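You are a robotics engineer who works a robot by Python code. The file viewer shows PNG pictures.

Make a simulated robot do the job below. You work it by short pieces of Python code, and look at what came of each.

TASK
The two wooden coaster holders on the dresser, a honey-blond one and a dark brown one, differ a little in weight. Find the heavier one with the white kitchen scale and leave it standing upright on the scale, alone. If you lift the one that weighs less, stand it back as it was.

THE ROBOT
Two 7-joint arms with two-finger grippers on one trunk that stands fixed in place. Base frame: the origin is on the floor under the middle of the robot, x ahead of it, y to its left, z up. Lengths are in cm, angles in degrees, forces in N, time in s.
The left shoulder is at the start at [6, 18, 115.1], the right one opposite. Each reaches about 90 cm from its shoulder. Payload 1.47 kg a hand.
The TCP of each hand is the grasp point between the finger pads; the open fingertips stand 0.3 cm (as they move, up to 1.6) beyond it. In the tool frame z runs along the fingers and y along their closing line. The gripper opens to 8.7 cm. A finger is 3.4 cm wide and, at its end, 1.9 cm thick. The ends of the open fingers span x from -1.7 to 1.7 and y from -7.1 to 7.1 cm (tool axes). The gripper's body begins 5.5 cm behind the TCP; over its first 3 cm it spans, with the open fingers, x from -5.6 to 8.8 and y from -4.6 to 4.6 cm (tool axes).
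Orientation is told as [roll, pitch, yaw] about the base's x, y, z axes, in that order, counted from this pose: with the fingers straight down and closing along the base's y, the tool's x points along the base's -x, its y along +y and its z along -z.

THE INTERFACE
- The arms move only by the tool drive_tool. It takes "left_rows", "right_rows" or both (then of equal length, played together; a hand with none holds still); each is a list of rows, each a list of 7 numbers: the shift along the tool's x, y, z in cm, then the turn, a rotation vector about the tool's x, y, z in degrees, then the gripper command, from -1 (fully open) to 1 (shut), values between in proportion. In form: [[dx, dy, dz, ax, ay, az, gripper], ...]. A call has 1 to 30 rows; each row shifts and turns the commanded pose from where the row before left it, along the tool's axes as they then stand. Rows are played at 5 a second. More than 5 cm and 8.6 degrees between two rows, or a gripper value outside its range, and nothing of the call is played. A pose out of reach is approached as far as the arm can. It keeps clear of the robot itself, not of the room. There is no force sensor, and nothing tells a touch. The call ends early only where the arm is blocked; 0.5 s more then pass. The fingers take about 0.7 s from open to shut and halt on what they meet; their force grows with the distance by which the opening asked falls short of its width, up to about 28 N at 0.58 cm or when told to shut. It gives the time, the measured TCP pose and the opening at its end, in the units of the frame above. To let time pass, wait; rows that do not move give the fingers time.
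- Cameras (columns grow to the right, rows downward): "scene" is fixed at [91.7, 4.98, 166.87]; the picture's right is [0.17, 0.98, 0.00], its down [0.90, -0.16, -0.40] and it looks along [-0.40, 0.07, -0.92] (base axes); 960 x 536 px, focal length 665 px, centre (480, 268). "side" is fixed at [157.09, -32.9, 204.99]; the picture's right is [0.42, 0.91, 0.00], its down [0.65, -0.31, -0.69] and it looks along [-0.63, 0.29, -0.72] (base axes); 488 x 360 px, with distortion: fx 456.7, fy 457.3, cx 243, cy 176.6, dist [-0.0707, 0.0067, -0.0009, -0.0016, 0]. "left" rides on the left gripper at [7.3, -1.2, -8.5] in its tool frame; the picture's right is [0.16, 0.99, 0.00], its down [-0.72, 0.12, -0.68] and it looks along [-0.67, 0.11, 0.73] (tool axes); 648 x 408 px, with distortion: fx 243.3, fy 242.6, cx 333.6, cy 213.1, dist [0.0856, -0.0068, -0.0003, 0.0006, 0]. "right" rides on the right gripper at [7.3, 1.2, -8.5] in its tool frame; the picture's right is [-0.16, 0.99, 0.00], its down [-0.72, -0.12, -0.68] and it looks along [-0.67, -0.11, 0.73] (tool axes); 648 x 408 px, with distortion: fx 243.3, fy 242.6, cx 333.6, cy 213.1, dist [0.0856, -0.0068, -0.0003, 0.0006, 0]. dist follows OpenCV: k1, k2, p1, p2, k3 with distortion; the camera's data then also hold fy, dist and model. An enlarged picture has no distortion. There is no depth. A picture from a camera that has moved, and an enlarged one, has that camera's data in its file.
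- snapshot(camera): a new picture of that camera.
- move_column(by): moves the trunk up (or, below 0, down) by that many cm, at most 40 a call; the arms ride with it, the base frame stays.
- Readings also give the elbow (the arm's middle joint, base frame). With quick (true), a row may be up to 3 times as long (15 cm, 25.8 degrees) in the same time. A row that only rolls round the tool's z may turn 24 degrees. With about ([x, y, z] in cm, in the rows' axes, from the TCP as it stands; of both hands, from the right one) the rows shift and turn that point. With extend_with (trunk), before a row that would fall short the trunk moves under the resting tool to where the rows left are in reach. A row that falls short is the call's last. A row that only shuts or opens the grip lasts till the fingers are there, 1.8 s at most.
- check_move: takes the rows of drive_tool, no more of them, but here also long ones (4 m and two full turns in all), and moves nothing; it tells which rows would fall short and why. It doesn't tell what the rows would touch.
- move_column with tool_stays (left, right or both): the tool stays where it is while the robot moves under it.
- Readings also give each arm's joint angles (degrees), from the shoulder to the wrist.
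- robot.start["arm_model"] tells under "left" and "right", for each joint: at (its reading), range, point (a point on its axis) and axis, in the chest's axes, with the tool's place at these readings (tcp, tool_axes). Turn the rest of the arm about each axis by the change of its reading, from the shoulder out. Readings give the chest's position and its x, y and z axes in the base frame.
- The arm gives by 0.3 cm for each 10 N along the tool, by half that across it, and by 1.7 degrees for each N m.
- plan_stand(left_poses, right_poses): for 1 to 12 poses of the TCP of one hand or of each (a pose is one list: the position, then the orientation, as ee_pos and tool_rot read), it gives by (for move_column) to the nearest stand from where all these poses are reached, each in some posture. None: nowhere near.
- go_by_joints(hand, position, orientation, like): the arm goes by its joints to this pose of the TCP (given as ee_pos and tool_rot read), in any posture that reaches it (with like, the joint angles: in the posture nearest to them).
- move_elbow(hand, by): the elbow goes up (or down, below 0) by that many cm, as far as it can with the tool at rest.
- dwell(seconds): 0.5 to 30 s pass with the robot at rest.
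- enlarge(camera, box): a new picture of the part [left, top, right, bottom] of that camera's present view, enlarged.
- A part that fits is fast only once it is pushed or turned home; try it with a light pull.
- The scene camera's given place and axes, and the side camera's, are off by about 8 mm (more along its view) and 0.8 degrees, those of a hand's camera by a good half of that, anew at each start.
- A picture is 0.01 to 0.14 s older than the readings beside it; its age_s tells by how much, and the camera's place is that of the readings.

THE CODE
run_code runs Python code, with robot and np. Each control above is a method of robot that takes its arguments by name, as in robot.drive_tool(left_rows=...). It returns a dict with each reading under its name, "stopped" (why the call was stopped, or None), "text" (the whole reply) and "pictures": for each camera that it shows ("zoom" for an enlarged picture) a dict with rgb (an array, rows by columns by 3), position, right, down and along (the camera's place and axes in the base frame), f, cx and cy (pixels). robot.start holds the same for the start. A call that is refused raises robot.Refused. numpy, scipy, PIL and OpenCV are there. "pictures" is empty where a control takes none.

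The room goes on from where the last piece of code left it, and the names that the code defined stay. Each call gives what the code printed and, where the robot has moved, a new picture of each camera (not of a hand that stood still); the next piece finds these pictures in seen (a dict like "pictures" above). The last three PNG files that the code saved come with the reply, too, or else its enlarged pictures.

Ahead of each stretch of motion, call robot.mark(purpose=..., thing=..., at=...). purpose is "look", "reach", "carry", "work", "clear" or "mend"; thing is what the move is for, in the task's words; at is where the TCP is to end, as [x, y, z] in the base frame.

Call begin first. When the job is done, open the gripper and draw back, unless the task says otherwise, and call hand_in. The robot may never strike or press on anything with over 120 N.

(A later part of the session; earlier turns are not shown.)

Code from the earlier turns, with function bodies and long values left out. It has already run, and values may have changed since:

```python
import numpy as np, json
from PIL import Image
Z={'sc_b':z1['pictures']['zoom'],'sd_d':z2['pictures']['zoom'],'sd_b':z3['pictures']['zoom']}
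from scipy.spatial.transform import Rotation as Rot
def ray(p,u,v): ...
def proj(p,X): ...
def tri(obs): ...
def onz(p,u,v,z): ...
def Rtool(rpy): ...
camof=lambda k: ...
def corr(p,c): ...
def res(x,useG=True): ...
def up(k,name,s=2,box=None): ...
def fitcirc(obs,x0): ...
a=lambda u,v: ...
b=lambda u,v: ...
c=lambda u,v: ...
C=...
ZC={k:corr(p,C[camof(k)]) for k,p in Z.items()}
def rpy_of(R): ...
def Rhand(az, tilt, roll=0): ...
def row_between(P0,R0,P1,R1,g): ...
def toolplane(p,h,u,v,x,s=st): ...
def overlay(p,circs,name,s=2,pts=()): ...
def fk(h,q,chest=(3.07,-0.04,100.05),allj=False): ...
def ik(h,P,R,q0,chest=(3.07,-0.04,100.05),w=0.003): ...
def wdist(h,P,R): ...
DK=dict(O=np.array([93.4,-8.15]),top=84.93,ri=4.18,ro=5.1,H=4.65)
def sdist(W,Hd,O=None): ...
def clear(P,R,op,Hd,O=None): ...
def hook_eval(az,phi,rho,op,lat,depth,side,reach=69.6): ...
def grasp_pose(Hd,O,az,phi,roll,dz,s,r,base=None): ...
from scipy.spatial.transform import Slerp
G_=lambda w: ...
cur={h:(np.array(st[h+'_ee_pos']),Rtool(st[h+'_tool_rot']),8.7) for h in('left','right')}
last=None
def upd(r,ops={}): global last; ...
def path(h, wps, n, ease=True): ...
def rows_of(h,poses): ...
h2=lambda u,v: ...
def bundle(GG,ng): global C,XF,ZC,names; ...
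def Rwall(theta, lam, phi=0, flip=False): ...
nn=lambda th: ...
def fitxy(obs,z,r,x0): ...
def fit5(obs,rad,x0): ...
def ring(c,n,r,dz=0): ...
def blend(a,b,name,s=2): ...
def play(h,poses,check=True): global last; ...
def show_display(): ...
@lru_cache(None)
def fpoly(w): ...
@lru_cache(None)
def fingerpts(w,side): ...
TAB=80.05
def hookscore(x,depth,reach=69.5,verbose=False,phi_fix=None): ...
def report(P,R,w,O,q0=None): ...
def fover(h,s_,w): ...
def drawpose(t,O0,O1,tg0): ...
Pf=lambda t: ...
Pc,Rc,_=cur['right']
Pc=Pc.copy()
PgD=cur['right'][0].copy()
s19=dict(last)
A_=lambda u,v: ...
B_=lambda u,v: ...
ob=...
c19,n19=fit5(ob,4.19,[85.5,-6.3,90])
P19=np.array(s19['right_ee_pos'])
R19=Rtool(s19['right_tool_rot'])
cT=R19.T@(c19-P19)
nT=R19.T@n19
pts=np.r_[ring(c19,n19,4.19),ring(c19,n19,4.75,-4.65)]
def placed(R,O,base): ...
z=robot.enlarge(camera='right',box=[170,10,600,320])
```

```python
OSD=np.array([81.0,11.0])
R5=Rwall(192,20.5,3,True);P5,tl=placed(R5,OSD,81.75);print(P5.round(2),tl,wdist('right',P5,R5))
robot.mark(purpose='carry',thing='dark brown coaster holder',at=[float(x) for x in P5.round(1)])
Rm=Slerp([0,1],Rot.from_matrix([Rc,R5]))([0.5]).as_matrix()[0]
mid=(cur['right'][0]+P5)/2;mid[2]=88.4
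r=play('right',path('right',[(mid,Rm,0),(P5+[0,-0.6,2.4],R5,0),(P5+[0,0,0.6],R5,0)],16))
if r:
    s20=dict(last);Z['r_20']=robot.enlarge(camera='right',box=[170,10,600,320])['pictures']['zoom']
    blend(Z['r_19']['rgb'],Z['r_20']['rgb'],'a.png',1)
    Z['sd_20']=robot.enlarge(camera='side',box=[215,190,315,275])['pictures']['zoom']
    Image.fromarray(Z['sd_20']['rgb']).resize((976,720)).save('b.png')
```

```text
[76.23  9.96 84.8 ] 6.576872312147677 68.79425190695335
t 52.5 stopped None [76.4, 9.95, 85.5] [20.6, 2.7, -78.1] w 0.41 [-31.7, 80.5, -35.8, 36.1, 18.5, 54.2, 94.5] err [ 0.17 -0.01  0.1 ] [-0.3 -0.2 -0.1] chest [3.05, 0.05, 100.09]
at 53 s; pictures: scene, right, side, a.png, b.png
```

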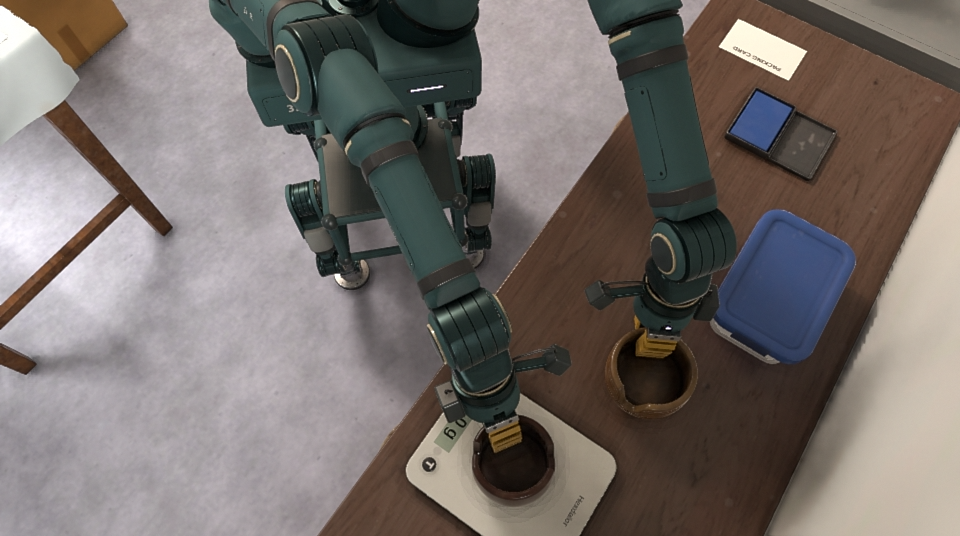

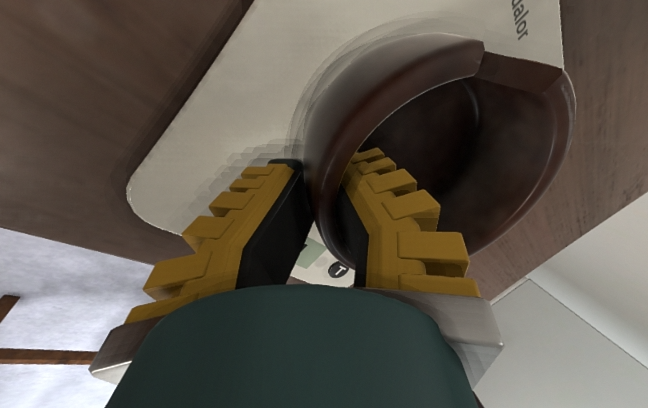

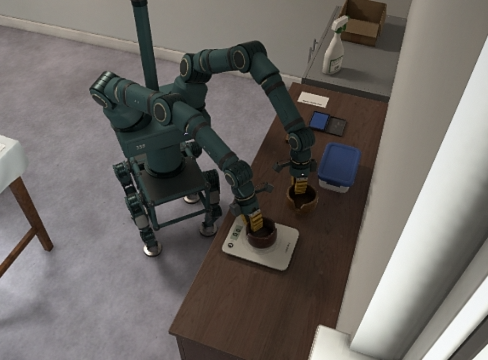

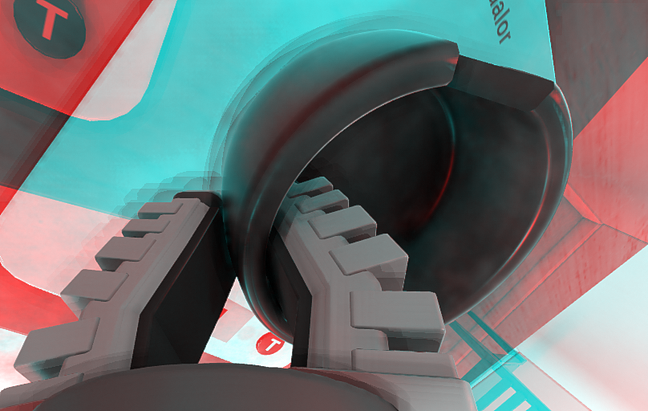

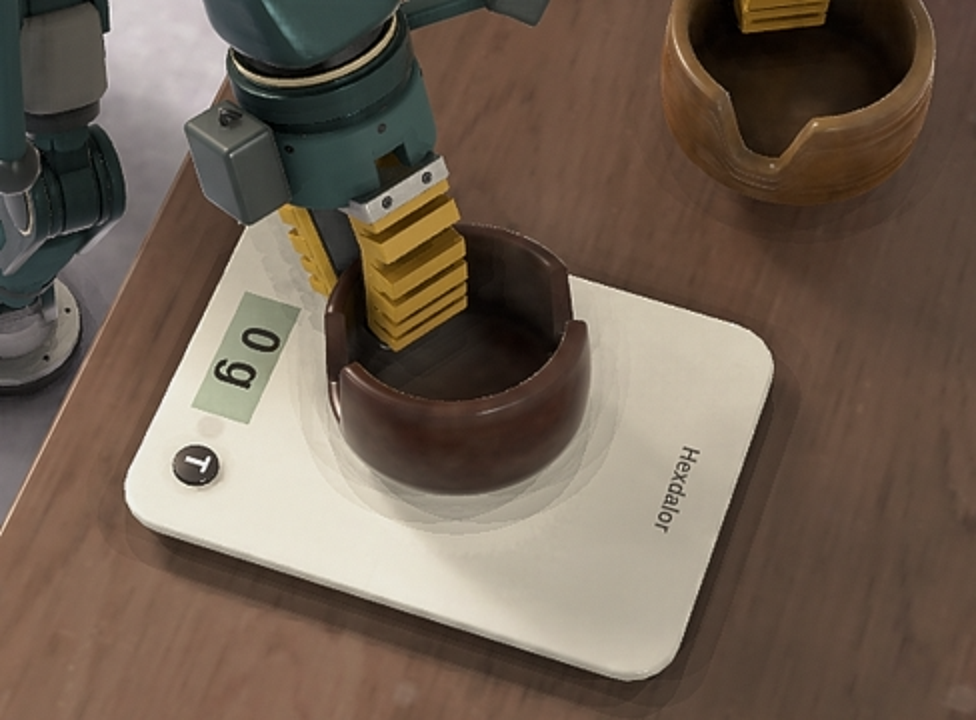

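```python
P5d=P5+[0,0,-0.05]
robot.mark(purpose='carry',thing='dark brown coaster holder',at=[float(x) for x in P5d.round(1)])
r=play('right',path('right',[(P5d,R5,0)],3))
robot.mark(purpose='clear',thing='dark brown coaster holder',at=[float(x) for x in P5d.round(1)])
r=play('right',[(P5d,R5,0.5),(P5d,R5,0.95),(P5d,R5,1.5),(P5d,R5,2.3),(P5d,R5,3.3)])
z=robot.enlarge(camera='side',box=[215,210,280,260])
r=robot.dwell(seconds=1.0)
z=robot.enlarge(camera='side',box=[215,210,280,260])
s21=dict(r);Z['r_21']=robot.enlarge(camera='right',box=[170,10,600,320])['pictures']['zoom']
```

```text
t 53.4 stopped None [76.1, 10.04, 84.85] [20.6, 2.7, -78.1] w 0.45 [-31.9, 80.4, -35.6, 37.5, 18.6, 52.9, 94.3] err [-0.13  0.08  0.1 ] [-0.3 -0.2 -0.1] chest [3.04, 0.04, 100.09]
t 55.2 stopped None [76.23, 10.0, 84.76] [20.6, 2.8, -78.2] w 3.4 [-31.8, 80.6, -35.6, 37.2, 18.6, 53.2, 94.3] err [-0.    0.04  0.01] [-0.2 -0.1 -0.2] chest [3.04, 0.04, 100.09]
at 56 s; pictures: scene, right, side, 229_zoom.png, 231_zoom.png, 232_zoom.png
```

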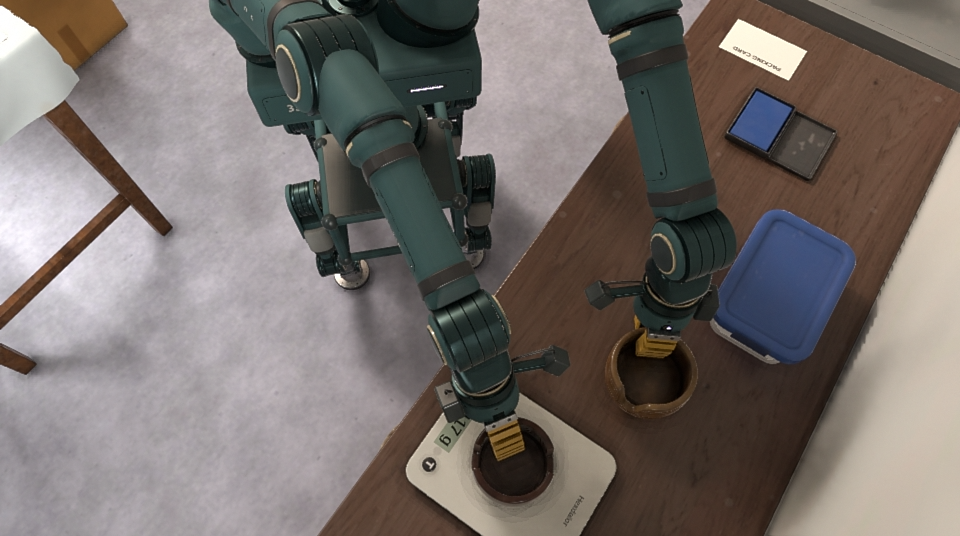

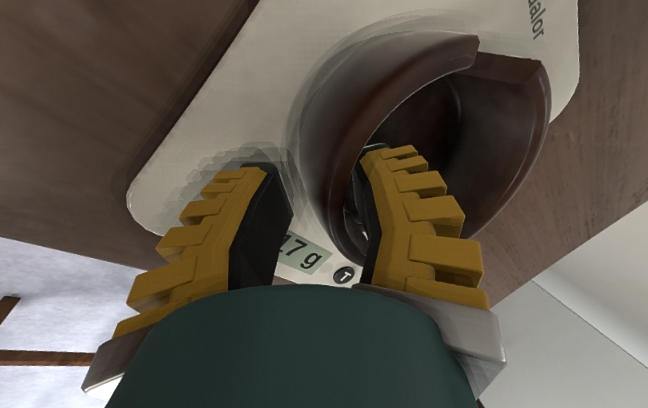

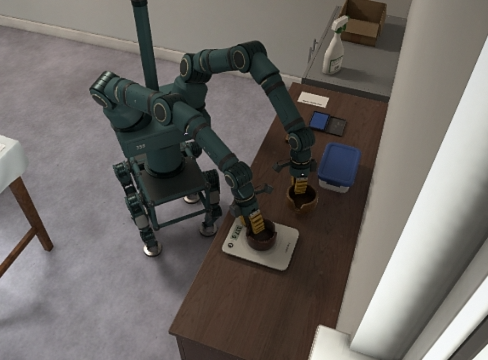

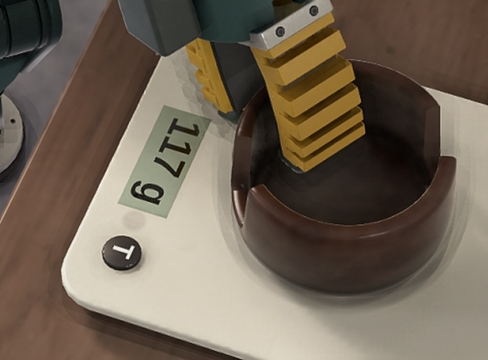

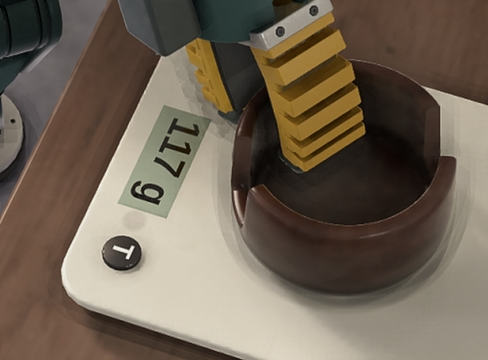

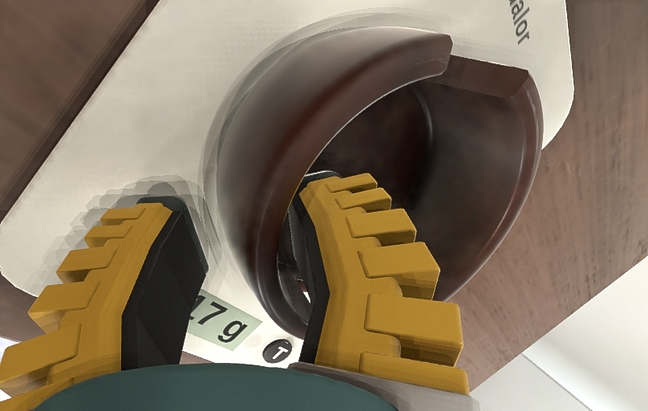

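```python
Z['sc_21']=robot.enlarge(camera='scene',box=[440,400,600,520])['pictures']['zoom']
Z['sd_21']=robot.enlarge(camera='side',box=[228,205,293,260])['pictures']['zoom']
for k in Z: ZC[k]=corr(Z[k],C[camof(k)])
corner=np.array([onz(ZC['r_17'],*h2(u,v),81.7)[:2] for u,v in[(0,222),(130,273),(210,285),(280,272),(335,228),(400,70)]]);print(corner.round(2))
up('sc_21','a.png',1);up('sd_21','b.png',2);up('r_21','c.png',2)
```

```text
[[77.33 -0.79]
 [78.16 -1.72]
 [78.89 -2.16]
 [79.73 -2.33]
 [80.6  -2.08]
 [82.05 -0.75]]
at 56 s; pictures: a.png, b.png, c.png
```

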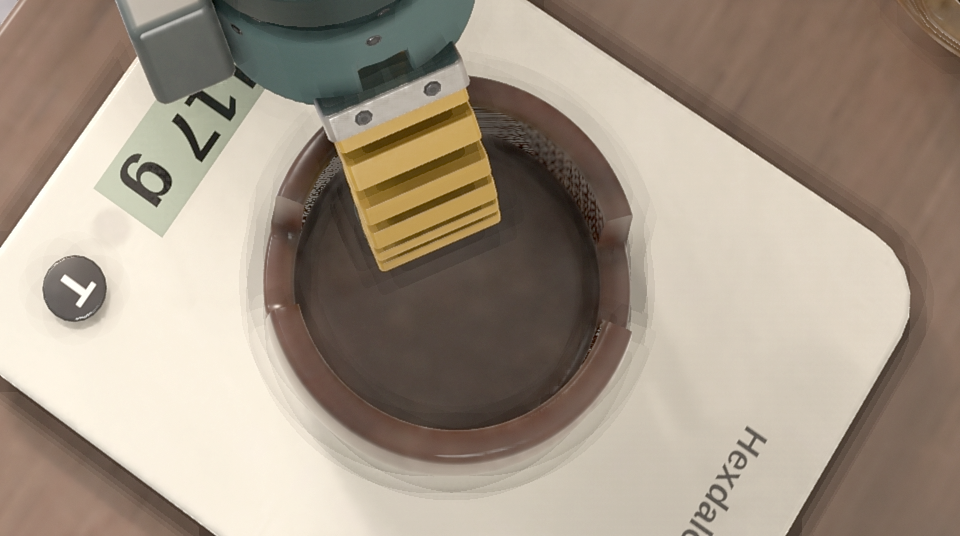

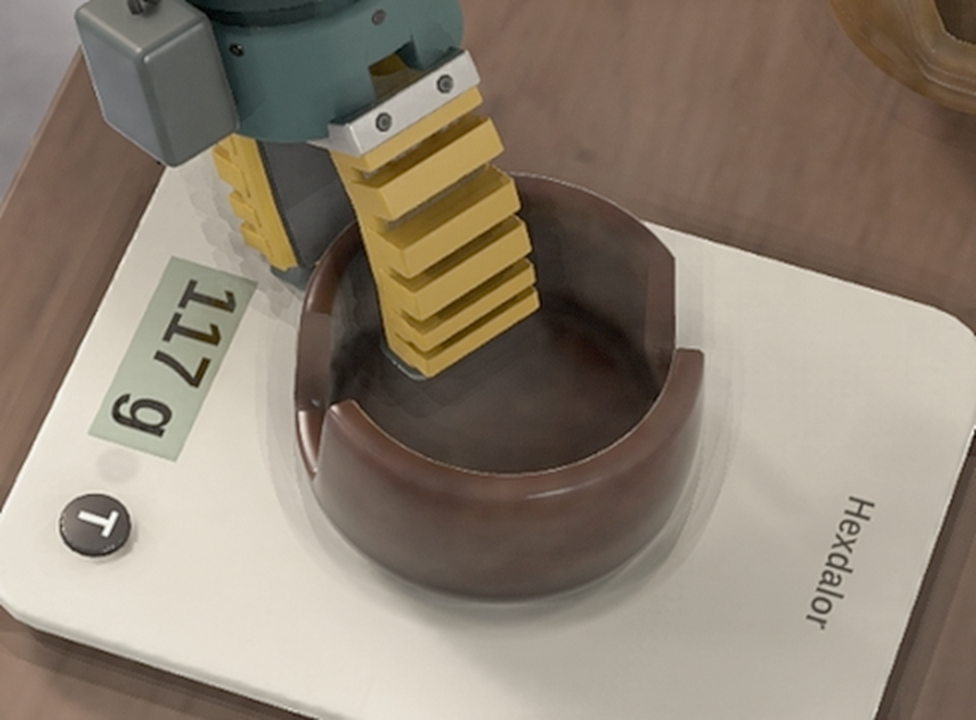

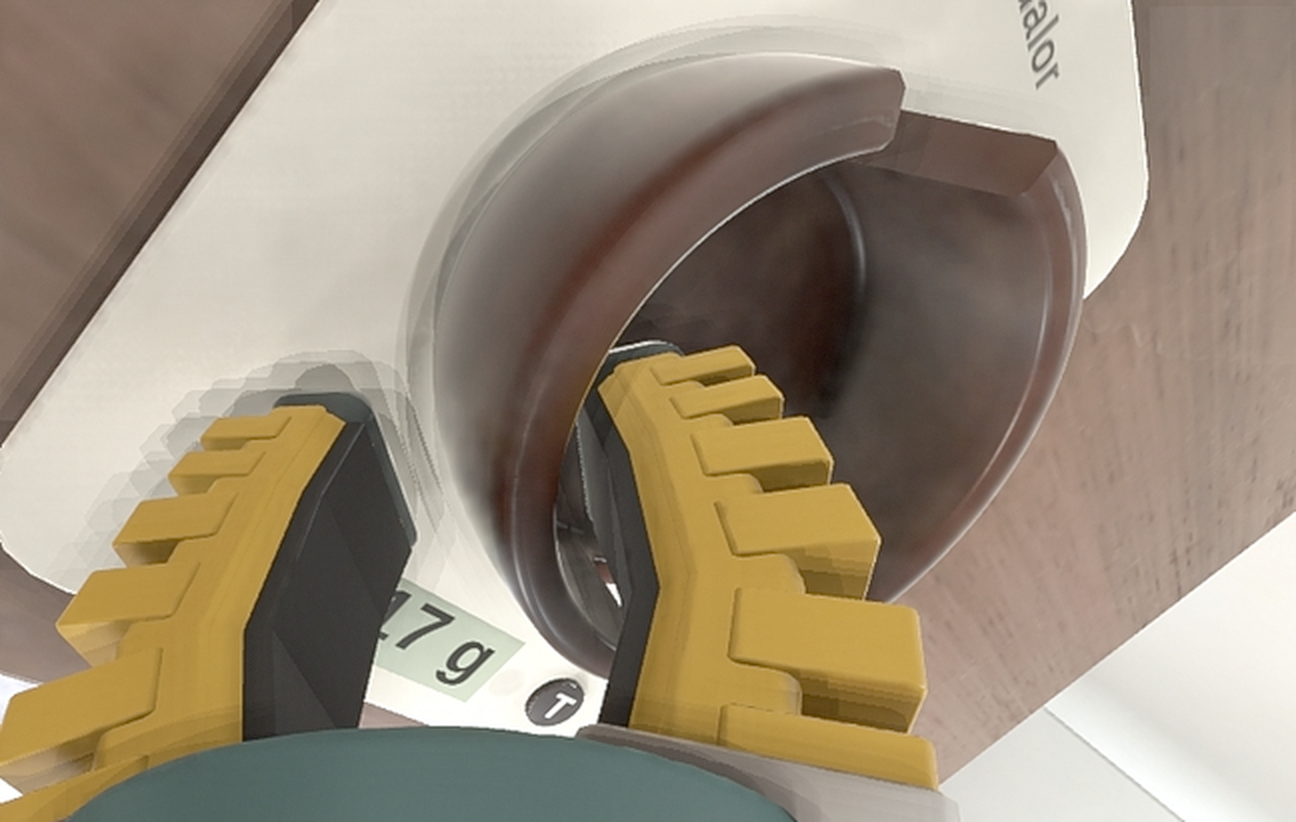

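```python
ob=[(ZC['sc_21'],u,v) for u,v in[(300,305),(335,378),(400,421),(460,429),(530,408),(585,355),(600,215),(560,146),(490,110)]]+[(ZC['r_21'],*h2(u,v)) for u,v in[(880,150),(760,197),(650,295),(580,410),(555,520),(1028,200),(1040,300),(1000,430)]]
c21,n21=fit5(ob,4.19,[81,11,86.4]);O21=fitxy(ob,86.4,4.19,[81,11])[0];print(O21)
for nm,(u,v) in dict(n1=(290,200),n2=(284,307),n3=(617,326),n4=(617,219)).items():
    X=onz(ZC['sc_21'],u,v,86.4);print(nm,(np.degrees(np.arctan2(*(X[:2]-O21)[::-1]))%360).round(0))
Pm_,Rm_=np.array(s21['right_ee_pos']),Rtool(s21['right_tool_rot'])
report(Pm_-[0,0,1.7],Rm_,3.4,O21)
print('grasp azimuth',np.degrees(np.arctan2(*(Pm_[:2]-O21)[::-1]))%360)
cl=np.concatenate([np.linspace(a_,b_,8) for a_,b_ in zip(corner,corner[1:])]+[np.linspace(corner[-1],[90,7.2],20)])
def scalegap(P,R,w):
    W=np.r_[fingerpts(round(w,2),-1),fingerpts(round(w,2),1)]@R.T+P;W=W[W[:,2]<82.2]
    return np.linalg.norm(W[:,None,:2]-cl[None],axis=2).min() if len(W) else 9
for th in(162,166,170,174):
  for d in(6.0,7.0):
    O=DK['O']+d*nn(172)
    for lam in np.arange(20,36,0.5):
        R=Rwall(th,lam,3,True);P,tl=placed(R,O,TAB)
        if wdist('right',P,R)<69.35: break
    print(th,d,O.round(2),'lam',lam,'tilt',tl.round(1),P.round(2),'edge',((O.sum()-71.3)/2**.5).round(1),'scalegap',round(scalegap(P,R,3.3),2),'tab',((fingerpts(3.3,-1)@R.T+P)[:,2].min()-TAB).round(2))
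```

```text
centre [80.91 10.8  86.29] tilt 1.7 toward -56.0 res [-0.09  0.03  0.02 -0.01 -0.01  0.01  0.    0.07 -0.05 -0.05 -0.02  0.
  0.    0.02  0.02 -0.06  0.02]
[80.87 10.78]
n1 239.0
n2 275.0
n3 59.0
n4 93.0
P[76.23 10.   83.07] w3.4 in 0.61@161 depth 2.29 out 0.82 tab 0.57 body 86.5 reach 68.7
grasp azimuth 189.54240011467388
162 6.0 [87.55 -7.3 ] lam 27.5 tilt 13.6 [82.56 -5.68 83.06] edge 6.3 scalegap 0.48 tab 0.26
162 7.0 [86.56 -7.17] lam 24.5 tilt 10.6 [81.71 -5.6  83.08] edge 5.7 scalegap 0.6 tab 0.45
166 6.0 [87.55 -7.3 ] lam 26.0 tilt 12.1 [82.53 -6.06 83.07] edge 6.3 scalegap 1.14 tab 0.36
166 7.0 [86.56 -7.17] lam 23.5 tilt 9.6 [81.67 -5.96 83.09] edge 5.7 scalegap 1.2 tab 0.49
170 6.0 [87.55 -7.3 ] lam 25.5 tilt 11.6 [82.48 -6.41 83.08] edge 6.3 scalegap 1.72 tab 0.39
170 7.0 [86.56 -7.17] lam 22.5 tilt 8.6 [81.65 -6.32 83.09] edge 5.7 scalegap 1.79 tab 0.54
174 6.0 [87.55 -7.3 ] lam 24.5 tilt 10.6 [82.49 -6.78 83.08] edge 6.3 scalegap 2.32 tab 0.45
174 7.0 [86.56 -7.17] lam 22.0 tilt 8.1 [81.63 -6.67 83.1 ] edge 5.7 scalegap 2.37 tab 0.56
at 56 s; pictures: none, as the robot has not moved
```

```python
P5g=P5d+[0,-0.1,-0.1]
robot.mark(purpose='reach',thing='dark brown coaster holder',at=[float(x) for x in P5g.round(1)])
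r=play('right',[(P5d,R5,2.4),(P5g,R5,1.5),(P5g,R5,0.6),(P5g,R5,0)])
Oset=DK['O']+6.6*nn(172);R6=Rwall(168,24.5,3,True);P6,tl=placed(R6,Oset,TAB)
robot.mark(purpose='carry',thing='dark brown coaster holder',at=[float(x) for x in P6.round(1)])
r=play('right',path('right',[(P5g+[0,-0.4,3.0],R5,0)],5))
s22=dict(last);Z['r_22']=robot.enlarge(camera='right',box=[170,10,600,320])['pictures']['zoom']
Z['sc_22']=robot.enlarge(camera='scene',box=[440,400,600,520])['pictures']['zoom']
blend(Z['r_19']['rgb'],Z['r_22']['rgb'],'a.png',2);up('sc_22','b.png',1)
```

```text
t 62.6 stopped None [76.24, 9.85, 84.72] [20.5, 2.8, -78.2] w 0.92 [-31.7, 80.5, -35.5, 37.4, 18.6, 53.0, 94.2] err [ 0.01 -0.01  0.07] [-0.2 -0.  -0.2] chest [3.04, 0.04, 100.09]
t 64.2 stopped None [76.16, 9.5, 87.75] [20.5, 2.8, -78.2] w 0.92 [-32.0, 78.6, -35.8, 36.2, 18.1, 56.1, 94.3] err [-0.07  0.04  0.1 ] [-0.2 -0.  -0.2] chest [3.05, 0.05, 100.09]
at 64 s; pictures: scene, right, side, a.png, b.png
```

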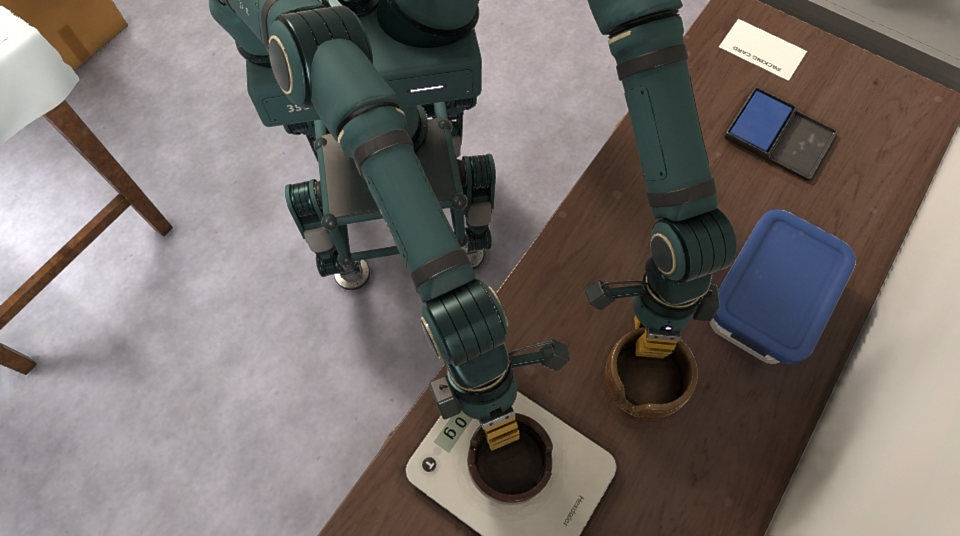

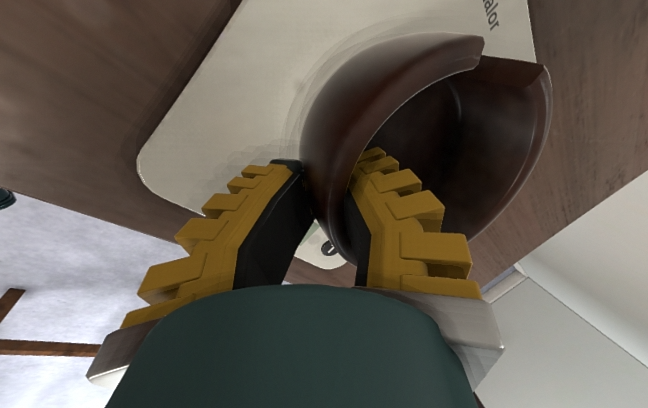

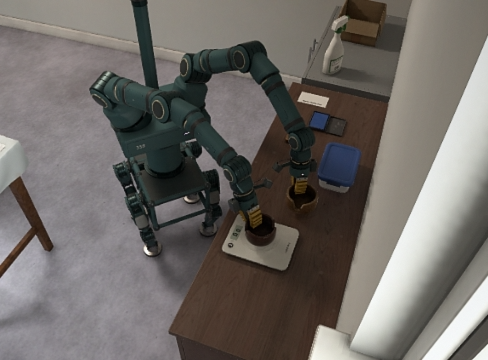

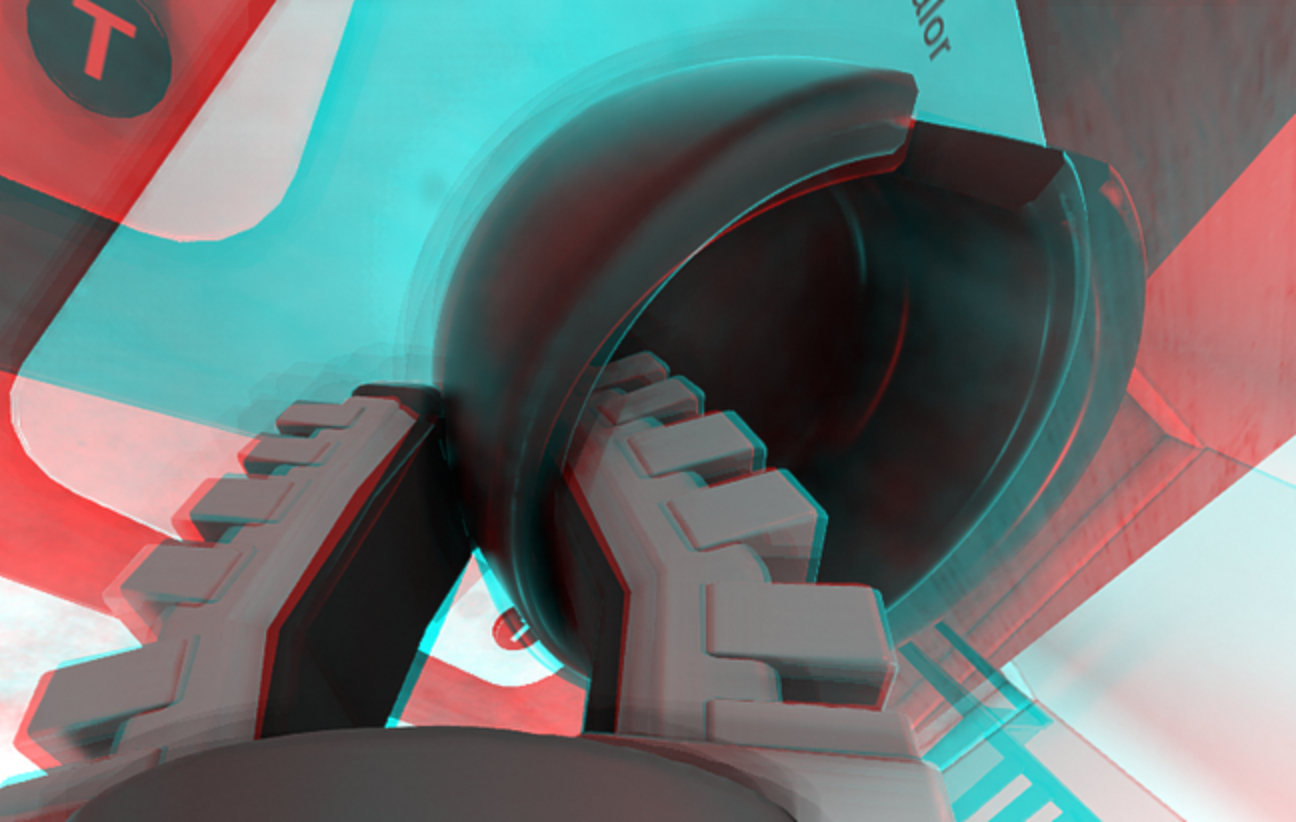

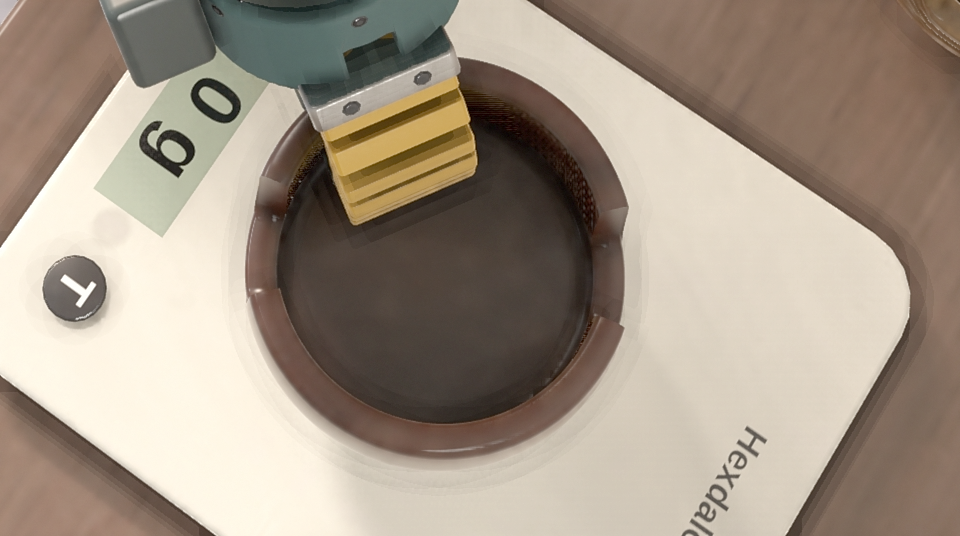

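```python
for k in Z: ZC[k]=corr(Z[k],C[camof(k)])
ob=[(ZC['sc_22'],u,v) for u,v in[(280,290),(315,365),(385,414),(450,423),(520,402),(580,345),(597,208),(555,130),(480,92)]]+[(ZC['r_22'],*h2(u,v)) for u,v in[(893,153),(780,187),(680,268),(600,375),(560,470),(1036,215),(1045,300),(1005,425)]]
c22,n22=fit5(ob,4.19,[81,10.5,89.4])
P22=np.array(s22['right_ee_pos']);R22=Rtool(s22['right_tool_rot'])
cT=R22.T@(c22-P22);nT=R22.T@n22;print('in tool',cT.round(2),nT.round(3))
for nm,(u,v) in dict(n1=(271,180),n2=(264,291),n3=(610,321),n4=(612,210)).items():
    X=onz(ZC['sc_22'],u,v,c22[2]);print(nm,(np.degrees(np.arctan2(*(X[:2]-c22[:2])[::-1]))%360).round(0))
overlay(ZC['r_22'],[],'a.png',2,np.r_[ring(c22,n22,4.19),ring(c22,n22,4.75,-4.65)])
for th,d in((168,6.6),(170,6.3),(172,6.0)):
    O=DK['O']+d*nn(173)
    for lam in np.arange(20,36,0.5):
        R=Rwall(th,lam,3,True);P,tl=placed(R,O,TAB)
        if wdist('right',P,R)<69.35: break
    print(th,d,O.round(2),'lam',lam,'tilt',tl.round(1),P.round(2),'edge',((O.sum()-71.3)/2**.5).round(1),'scalegap',round(scalegap(P,R,3.3),2),'tab',((fingerpts(3.3,-1)@R.T+P)[:,2].min()-TAB).round(2))
```

```text
centre [80.98 10.37 89.28] tilt 2.2 toward -63.0 res [-0.01  0.04  0.02 -0.01 -0.03  0.   -0.01  0.09 -0.04 -0.04  0.04  0.
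 -0.02  0.    0.02 -0.02  0.01]
in tool [-0.06  5.13  0.28] [ 0.011  0.36  -0.933]
n1 237.0
n2 272.0
n3 57.0
n4 92.0
168 6.6 [86.94 -7.34] lam 24.0 tilt 3.7 [82.   -6.33 83.18] edge 5.9 scalegap 1.61 tab 0.56
170 6.3 [87.24 -7.37] lam 24.5 tilt 4.1 [82.24 -6.53 83.17] edge 6.1 scalegap 1.88 tab 0.53
172 6.0 [87.53 -7.41] lam 25.0 tilt 4.6 [82.48 -6.74 83.16] edge 6.2 scalegap 2.16 tab 0.49
at 64 s; pictures: a.png
```

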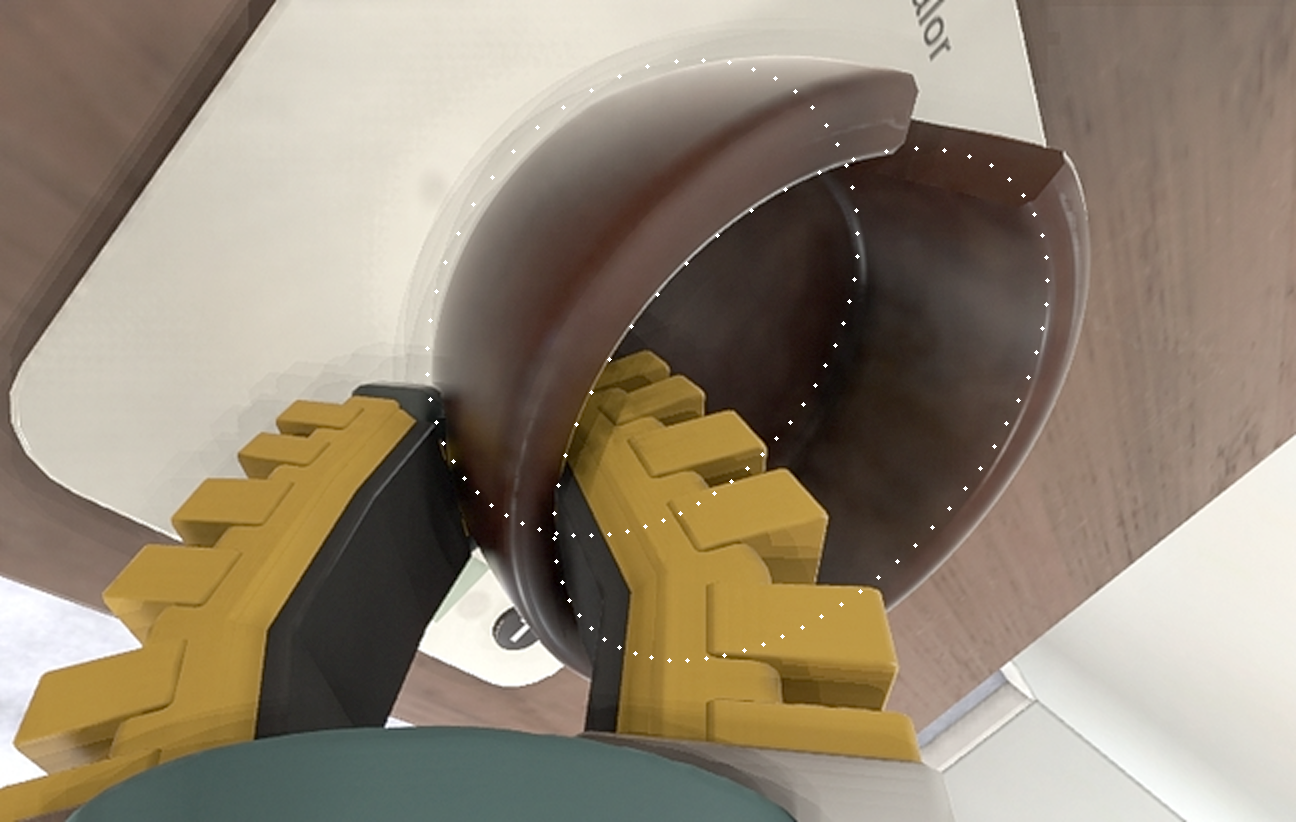

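```python
Oset=DK['O']+6.6*nn(172);R6=Rwall(168,24.0,1.5,True);P6,tl=placed(R6,Oset,TAB);P6[2]=83.03;print(P6,tl,wdist('right',P6,R6))
robot.mark(purpose='carry',thing='dark brown coaster holder',at=[float(x) for x in P6.round(1)])
Rm=Slerp([0,1],Rot.from_matrix([R5,R6]))([0.5]).as_matrix()[0]
mid=(cur['right'][0]+P6)/2;mid[2]=88.0;mid[0]+=0.3
r=play('right',path('right',[(mid,Rm,0),(P6+[-0.1,0.4,3.2],R6,0),(P6+[0,0,0.6],R6,0)],17))
if r:
    s23=dict(last);Z['r_23']=robot.enlarge(camera='right',box=[170,10,600,320])['pictures']['zoom']
    blend(Z['r_22']['rgb'],Z['r_23']['rgb'],'a.png',1)
    Z['sd_23']=robot.enlarge(camera='side',box=[175,230,265,310])['pictures']['zoom'];up('sd_23','b.png',2)
```

```text
[82.03236146 -6.13824619 83.03      ] 3.0367492647897962 69.47515834498725
t 68.1 stopped None [81.99, -6.22, 83.65] [24.0, 1.5, -101.8] w 0.92 [-20.4, 81.8, -42.8, 30.8, 16.8, 52.9, 109.4] err [-0.04 -0.08  0.02] [ 0.  -0.   0.2] chest [3.05, 0.04, 100.09]
at 68 s; pictures: scene, right, side, a.png, b.png
```

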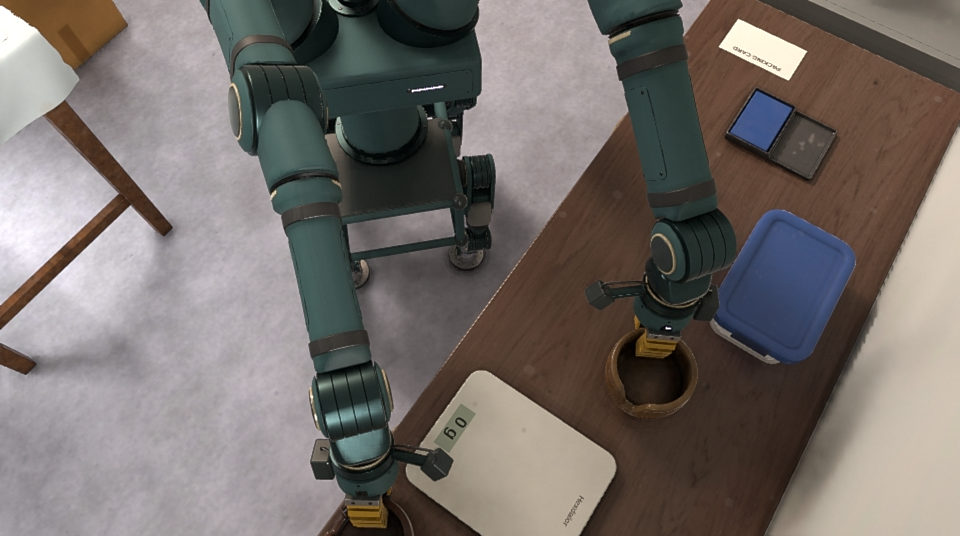

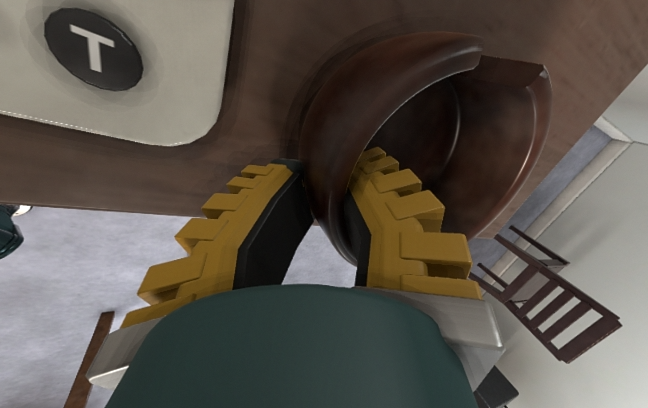

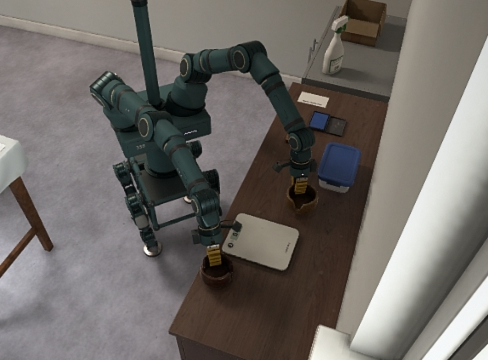

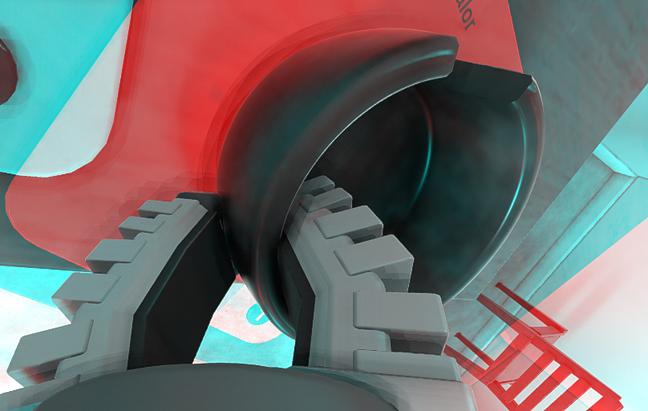

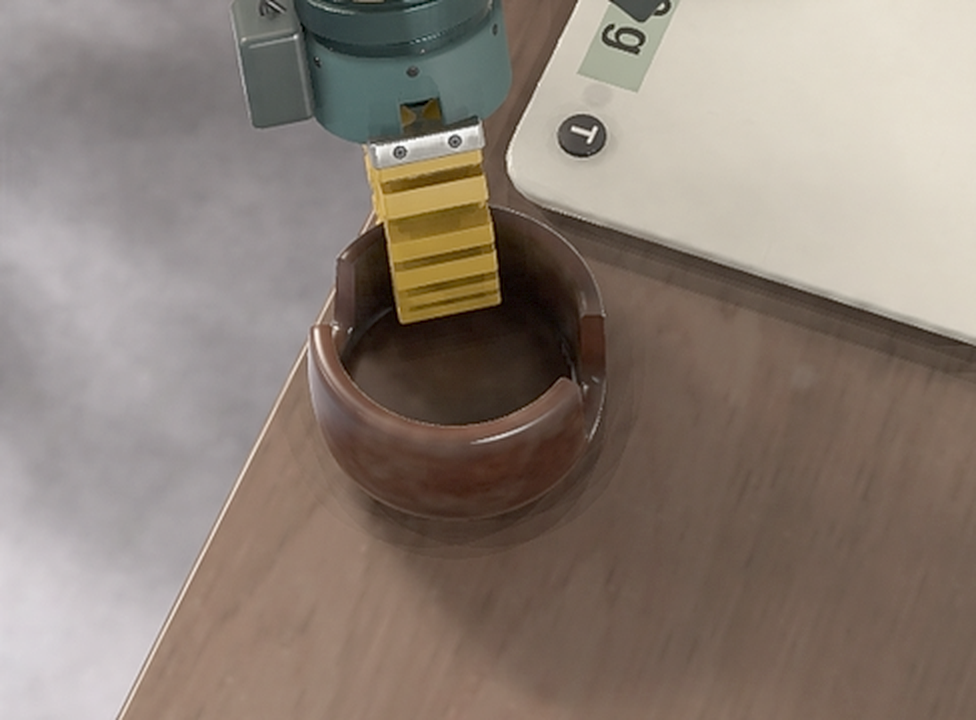

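```python
P6d=P6+[0,0,0.02]
robot.mark(purpose='carry',thing='dark brown coaster holder',at=[float(x) for x in P6d.round(1)])
r=play('right',path('right',[(P6d,R6,0)],3))
robot.mark(purpose='clear',thing='dark brown coaster holder',at=[float(x) for x in P6d.round(1)])
r=play('right',[(P6d,R6,0.9),(P6d,R6,1.5),(P6d+[0,0,0.05],R6,2.3),(P6d+[0,0,0.12],R6,3.1)])
s24=dict(last);Z['r_24']=robot.enlarge(camera='right',box=[170,10,600,320])['pictures']['zoom']
Z['sd_24']=robot.enlarge(camera='side',box=[175,230,265,310])['pictures']['zoom']
for k in Z: ZC[k]=corr(Z[k],C[camof(k)])
dc=[(*Oset,84.7,4.19),(*Oset,84.6,4.95),(*Oset,80.1,4.75)]
overlay(ZC['r_24'],dc,'a.png',2);overlay(ZC['sd_24'],dc,'b.png',2);
```

```text
t 68.9 stopped None [82.06, -6.09, 83.21] [24.0, 1.5, -101.8] w 0.92 [-20.5, 82.1, -42.8, 31.3, 16.9, 52.2, 109.4] err [0.03 0.05 0.16] [ 0.  -0.   0.2] chest [3.04, 0.04, 100.09]
t 70.5 stopped None [81.98, -6.16, 83.22] [24.0, 1.5, -101.8] w 3.27 [-20.4, 82.1, -42.7, 31.0, 16.9, 52.5, 109.4] err [-0.05 -0.02  0.05] [-0.  -0.   0.2] chest [3.04, 0.05, 100.09]
at 71 s; pictures: scene, right, side, a.png, b.png
```

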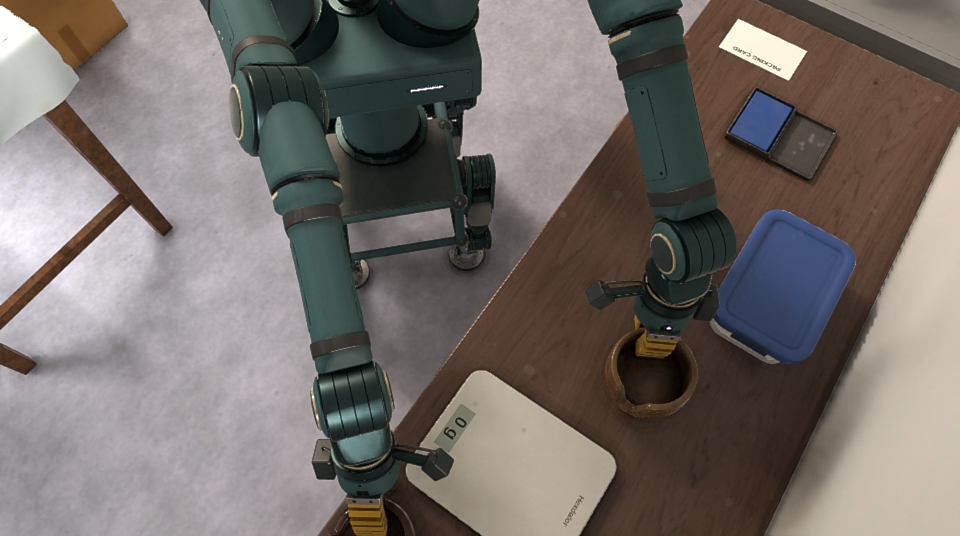

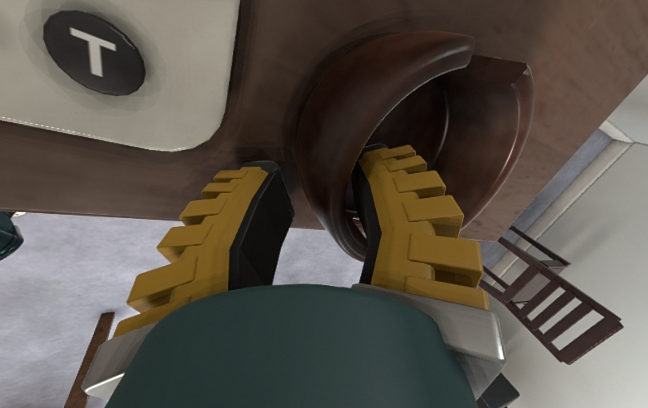

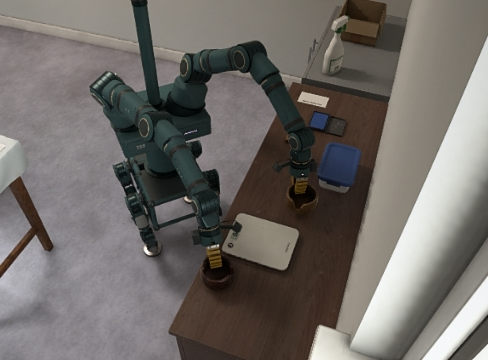

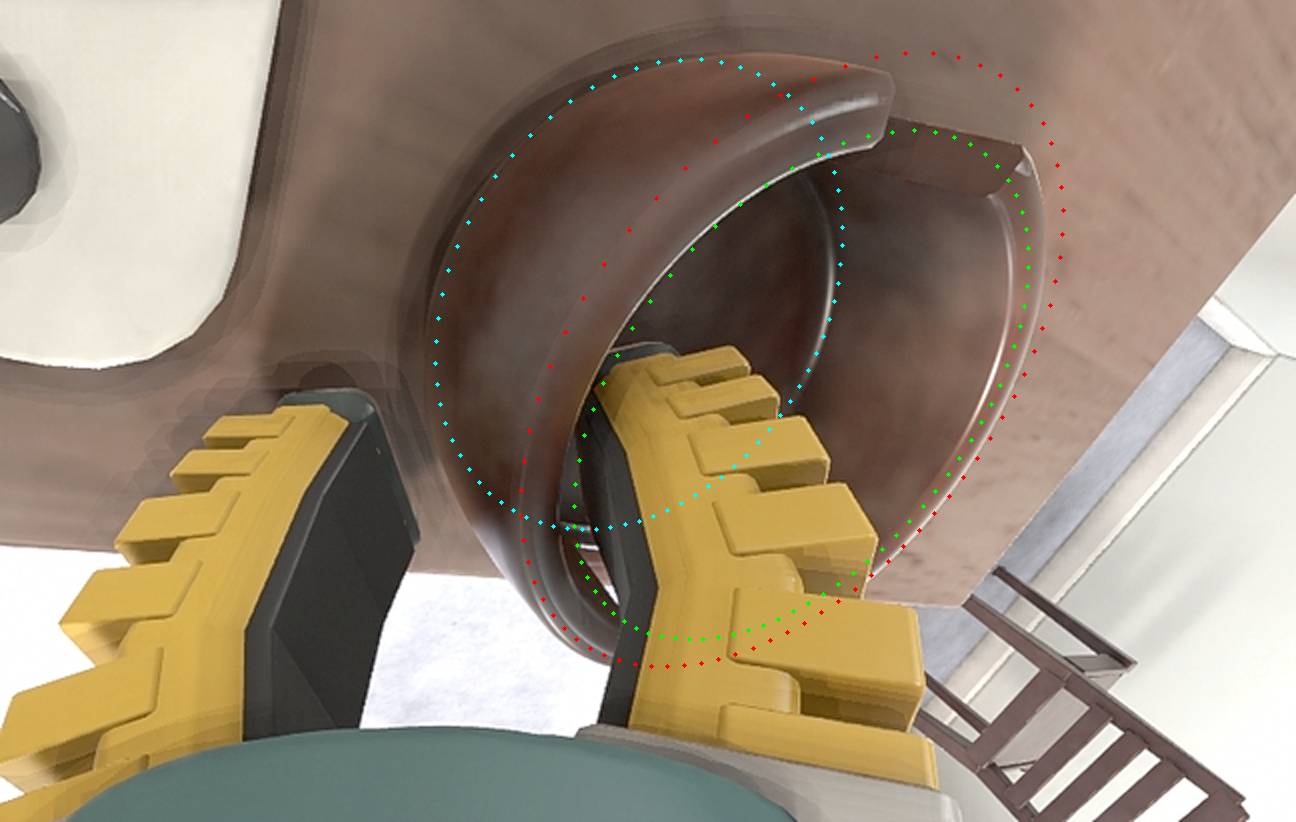

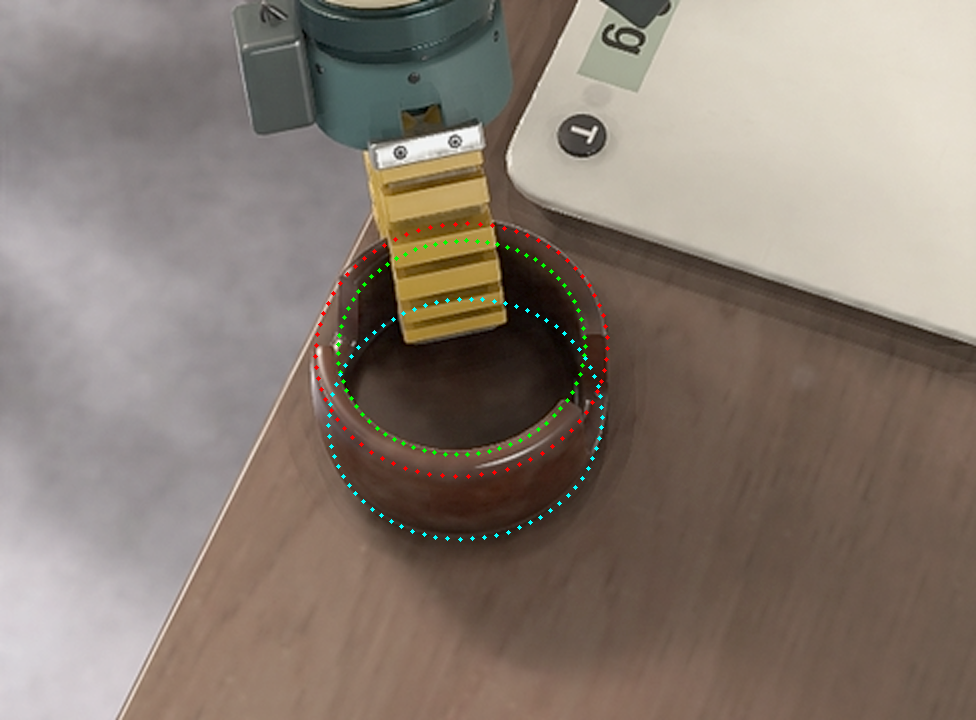

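```python
ob=[(ZC['r_24'],*h2(u,v)) for u,v in[(873,146),(770,183),(660,275),(590,385),(560,490),(995,197),(1012,290),(980,410)]]+[(ZC['sd_24'],*h2(u,v)) for u,v in[(335,350),(365,415),(450,450),(520,438),(565,403)]]
O24=fitxy(ob,84.7,4.19,Oset);print(O24);O24=O24[0]
for nm,(u,v) in dict(n1=(346,280),n2=(325,346),n3=(576,405),n4=(597,337)).items():
    X=onz(ZC['sd_24'],*h2(u,v),84.7);print(nm,(np.degrees(np.arctan2(*(X[:2]-O24)[::-1]))%360).round(0))
TH=168;n_=nn(TH);tg=nn(TH-90)
D=(DK['O']-O24)@(-n_);lat=(DK['O']-O24)@tg;print('D',D,'lat',lat)
def pushpose(t,L=0.8,lam1=46,phi1=36):
    gap=0.6*max(0,1-t/0.1)
    s_=max(0,(t-0.1)/0.9)
    O=O24-n_*D*s_+tg*0.29*L*s_
    lam=24+(lam1-24)*t;phi=1.5+(phi1-1.5)*t;w=3.2
    R=Rwall(TH,lam,phi,True);fo=fingerpts(w,-1)@R.T
    z=TAB+0.7+0.25*t-fo[:,2].min()
    tip=R@np.array([0,-1.7,1.35])
    base=O24-n_*D*s_+tg*(L*s_-tip[:2]@tg)
    lo,hi=2.5,8
    for i in range(20):
        m=(lo+hi)/2;P=np.r_[base+n_*m,z];W=fo+P;W=W[W[:,2]<DK['top']]
        if np.linalg.norm(W[:,:2]-O,axis=1).min()<DK['ro']+gap: lo=m
        else: hi=m
    return P,R,w,O
q=np.array(last['right_joint angles']);print(cur['right'][0])
for t in np.linspace(0,1,11): q=report(*pushpose(t),q)
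Pe,Re,we,Oe=pushpose(1)
for d in([-0.3,0.05,0.3],[-0.6,0.1,1],[-1.2,0.2,2],[-2.5,0.2,3.5]): report(Pe+d,Re,we,Oe)
```

```text
(array([86.77, -7.22]), array([-0.07, -0.03,  0.02,  0.04,  0.05, -0.09, -0.11, -0.04,  0.02,
        0.01,  0.02,  0.15,  0.19]))
n1 214.0
n2 248.0
n3 34.0
n4 67.0
D 6.764430632483512 lat 0.49727076962024136
[82.03236146 -6.13824619 83.17      ]
P[82.17 -6.29 83.26] w3.2 in 0.49@197 depth 1.98 out 0.60 tab 0.70 body 86.4 reach 69.6 [-20.  82. -43.  30.  17.  53. 110.] 0.0
P[82.66 -6.52 83.49] w3.2 in 0.81@204 depth 1.76 out 0.00 tab 0.73 body 86.2 reach 69.0 [-20.  80. -41.  35.  18.  47. 108.] 0.0
P[83.32 -6.69 83.72] w3.2 in 0.68@205 depth 1.54 out 0.00 tab 0.75 body 86.0 reach 68.7 [-20.  79. -39.  38.  20.  42. 106.] 0.0
P[83.97 -6.87 83.93] w3.2 in 0.57@206 depth 1.34 out 0.00 tab 0.78 body 85.9 reach 68.4 [-19.  77. -37.  40.  22.  38. 105.] 0.0
P[84.63 -7.05 84.12] w3.2 in 0.45@206 depth 1.15 out -0.00 tab 0.80 body 85.7 reach 68.1 [-18.  76. -35.  42.  23.  33. 103.] 0.0
P[85.28 -7.22 84.3 ] w3.2 in 0.36@206 depth 0.99 out 0.00 tab 0.83 body 85.4 reach 67.9 [-17.  75. -32.  43.  25.  29. 101.] 0.0
P[85.93 -7.4  84.45] w3.2 in 0.26@207 depth 0.85 out 0.00 tab 0.85 body 85.2 reach 67.7 [-15.  75. -29.  44.  27.  25.  99.] 0.0
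P[86.58 -7.57 84.58] w3.2 in 0.18@207 depth 0.72 out -0.00 tab 0.88 body 84.9 reach 67.6 [-14.  74. -25.  45.  28.  22.  96.] 0.0
P[87.23 -7.74 84.69] w3.2 in 0.09@207 depth 0.63 out -0.00 tab 0.90 body 84.6 reach 67.6 [-12.  74. -21.  45.  30.  18.  94.] 0.0
P[87.88 -7.91 84.78] w3.2 in 0.07@206 depth 0.56 out 0.00 tab 0.92 body 84.2 reach 67.6 [ -9.  74. -16.  45.  31.  14.  91.] 0.0
P[88.53 -8.08 84.84] w3.2 in -0.07@206 depth 0.52 out 0.00 tab 0.95 body 83.7 reach 67.7 [ -7.  74. -11.  44.  32.  11.  88.] 0.0
P[88.23 -8.03 85.14] w3.2 in 0.03@204 depth 0.22 out 0.30 tab 1.25 body 84.0 reach 67.4
P[87.93 -7.98 85.84] w3.2 in 0.51@201 depth -0.48 out 0.61 tab 1.95 body 84.7 reach 67.0
P[87.33 -7.88 86.84] w3.2 in 1.48@197 depth -1.48 out 1.22 tab 2.95 body 85.7 reach 66.4
P[86.03 -7.88 88.34] w3.2 in 3.06@193 depth -2.98 out 2.76 tab 4.45 body 87.2 reach 65.0
at 71 s; pictures: none, as the robot has not moved
```

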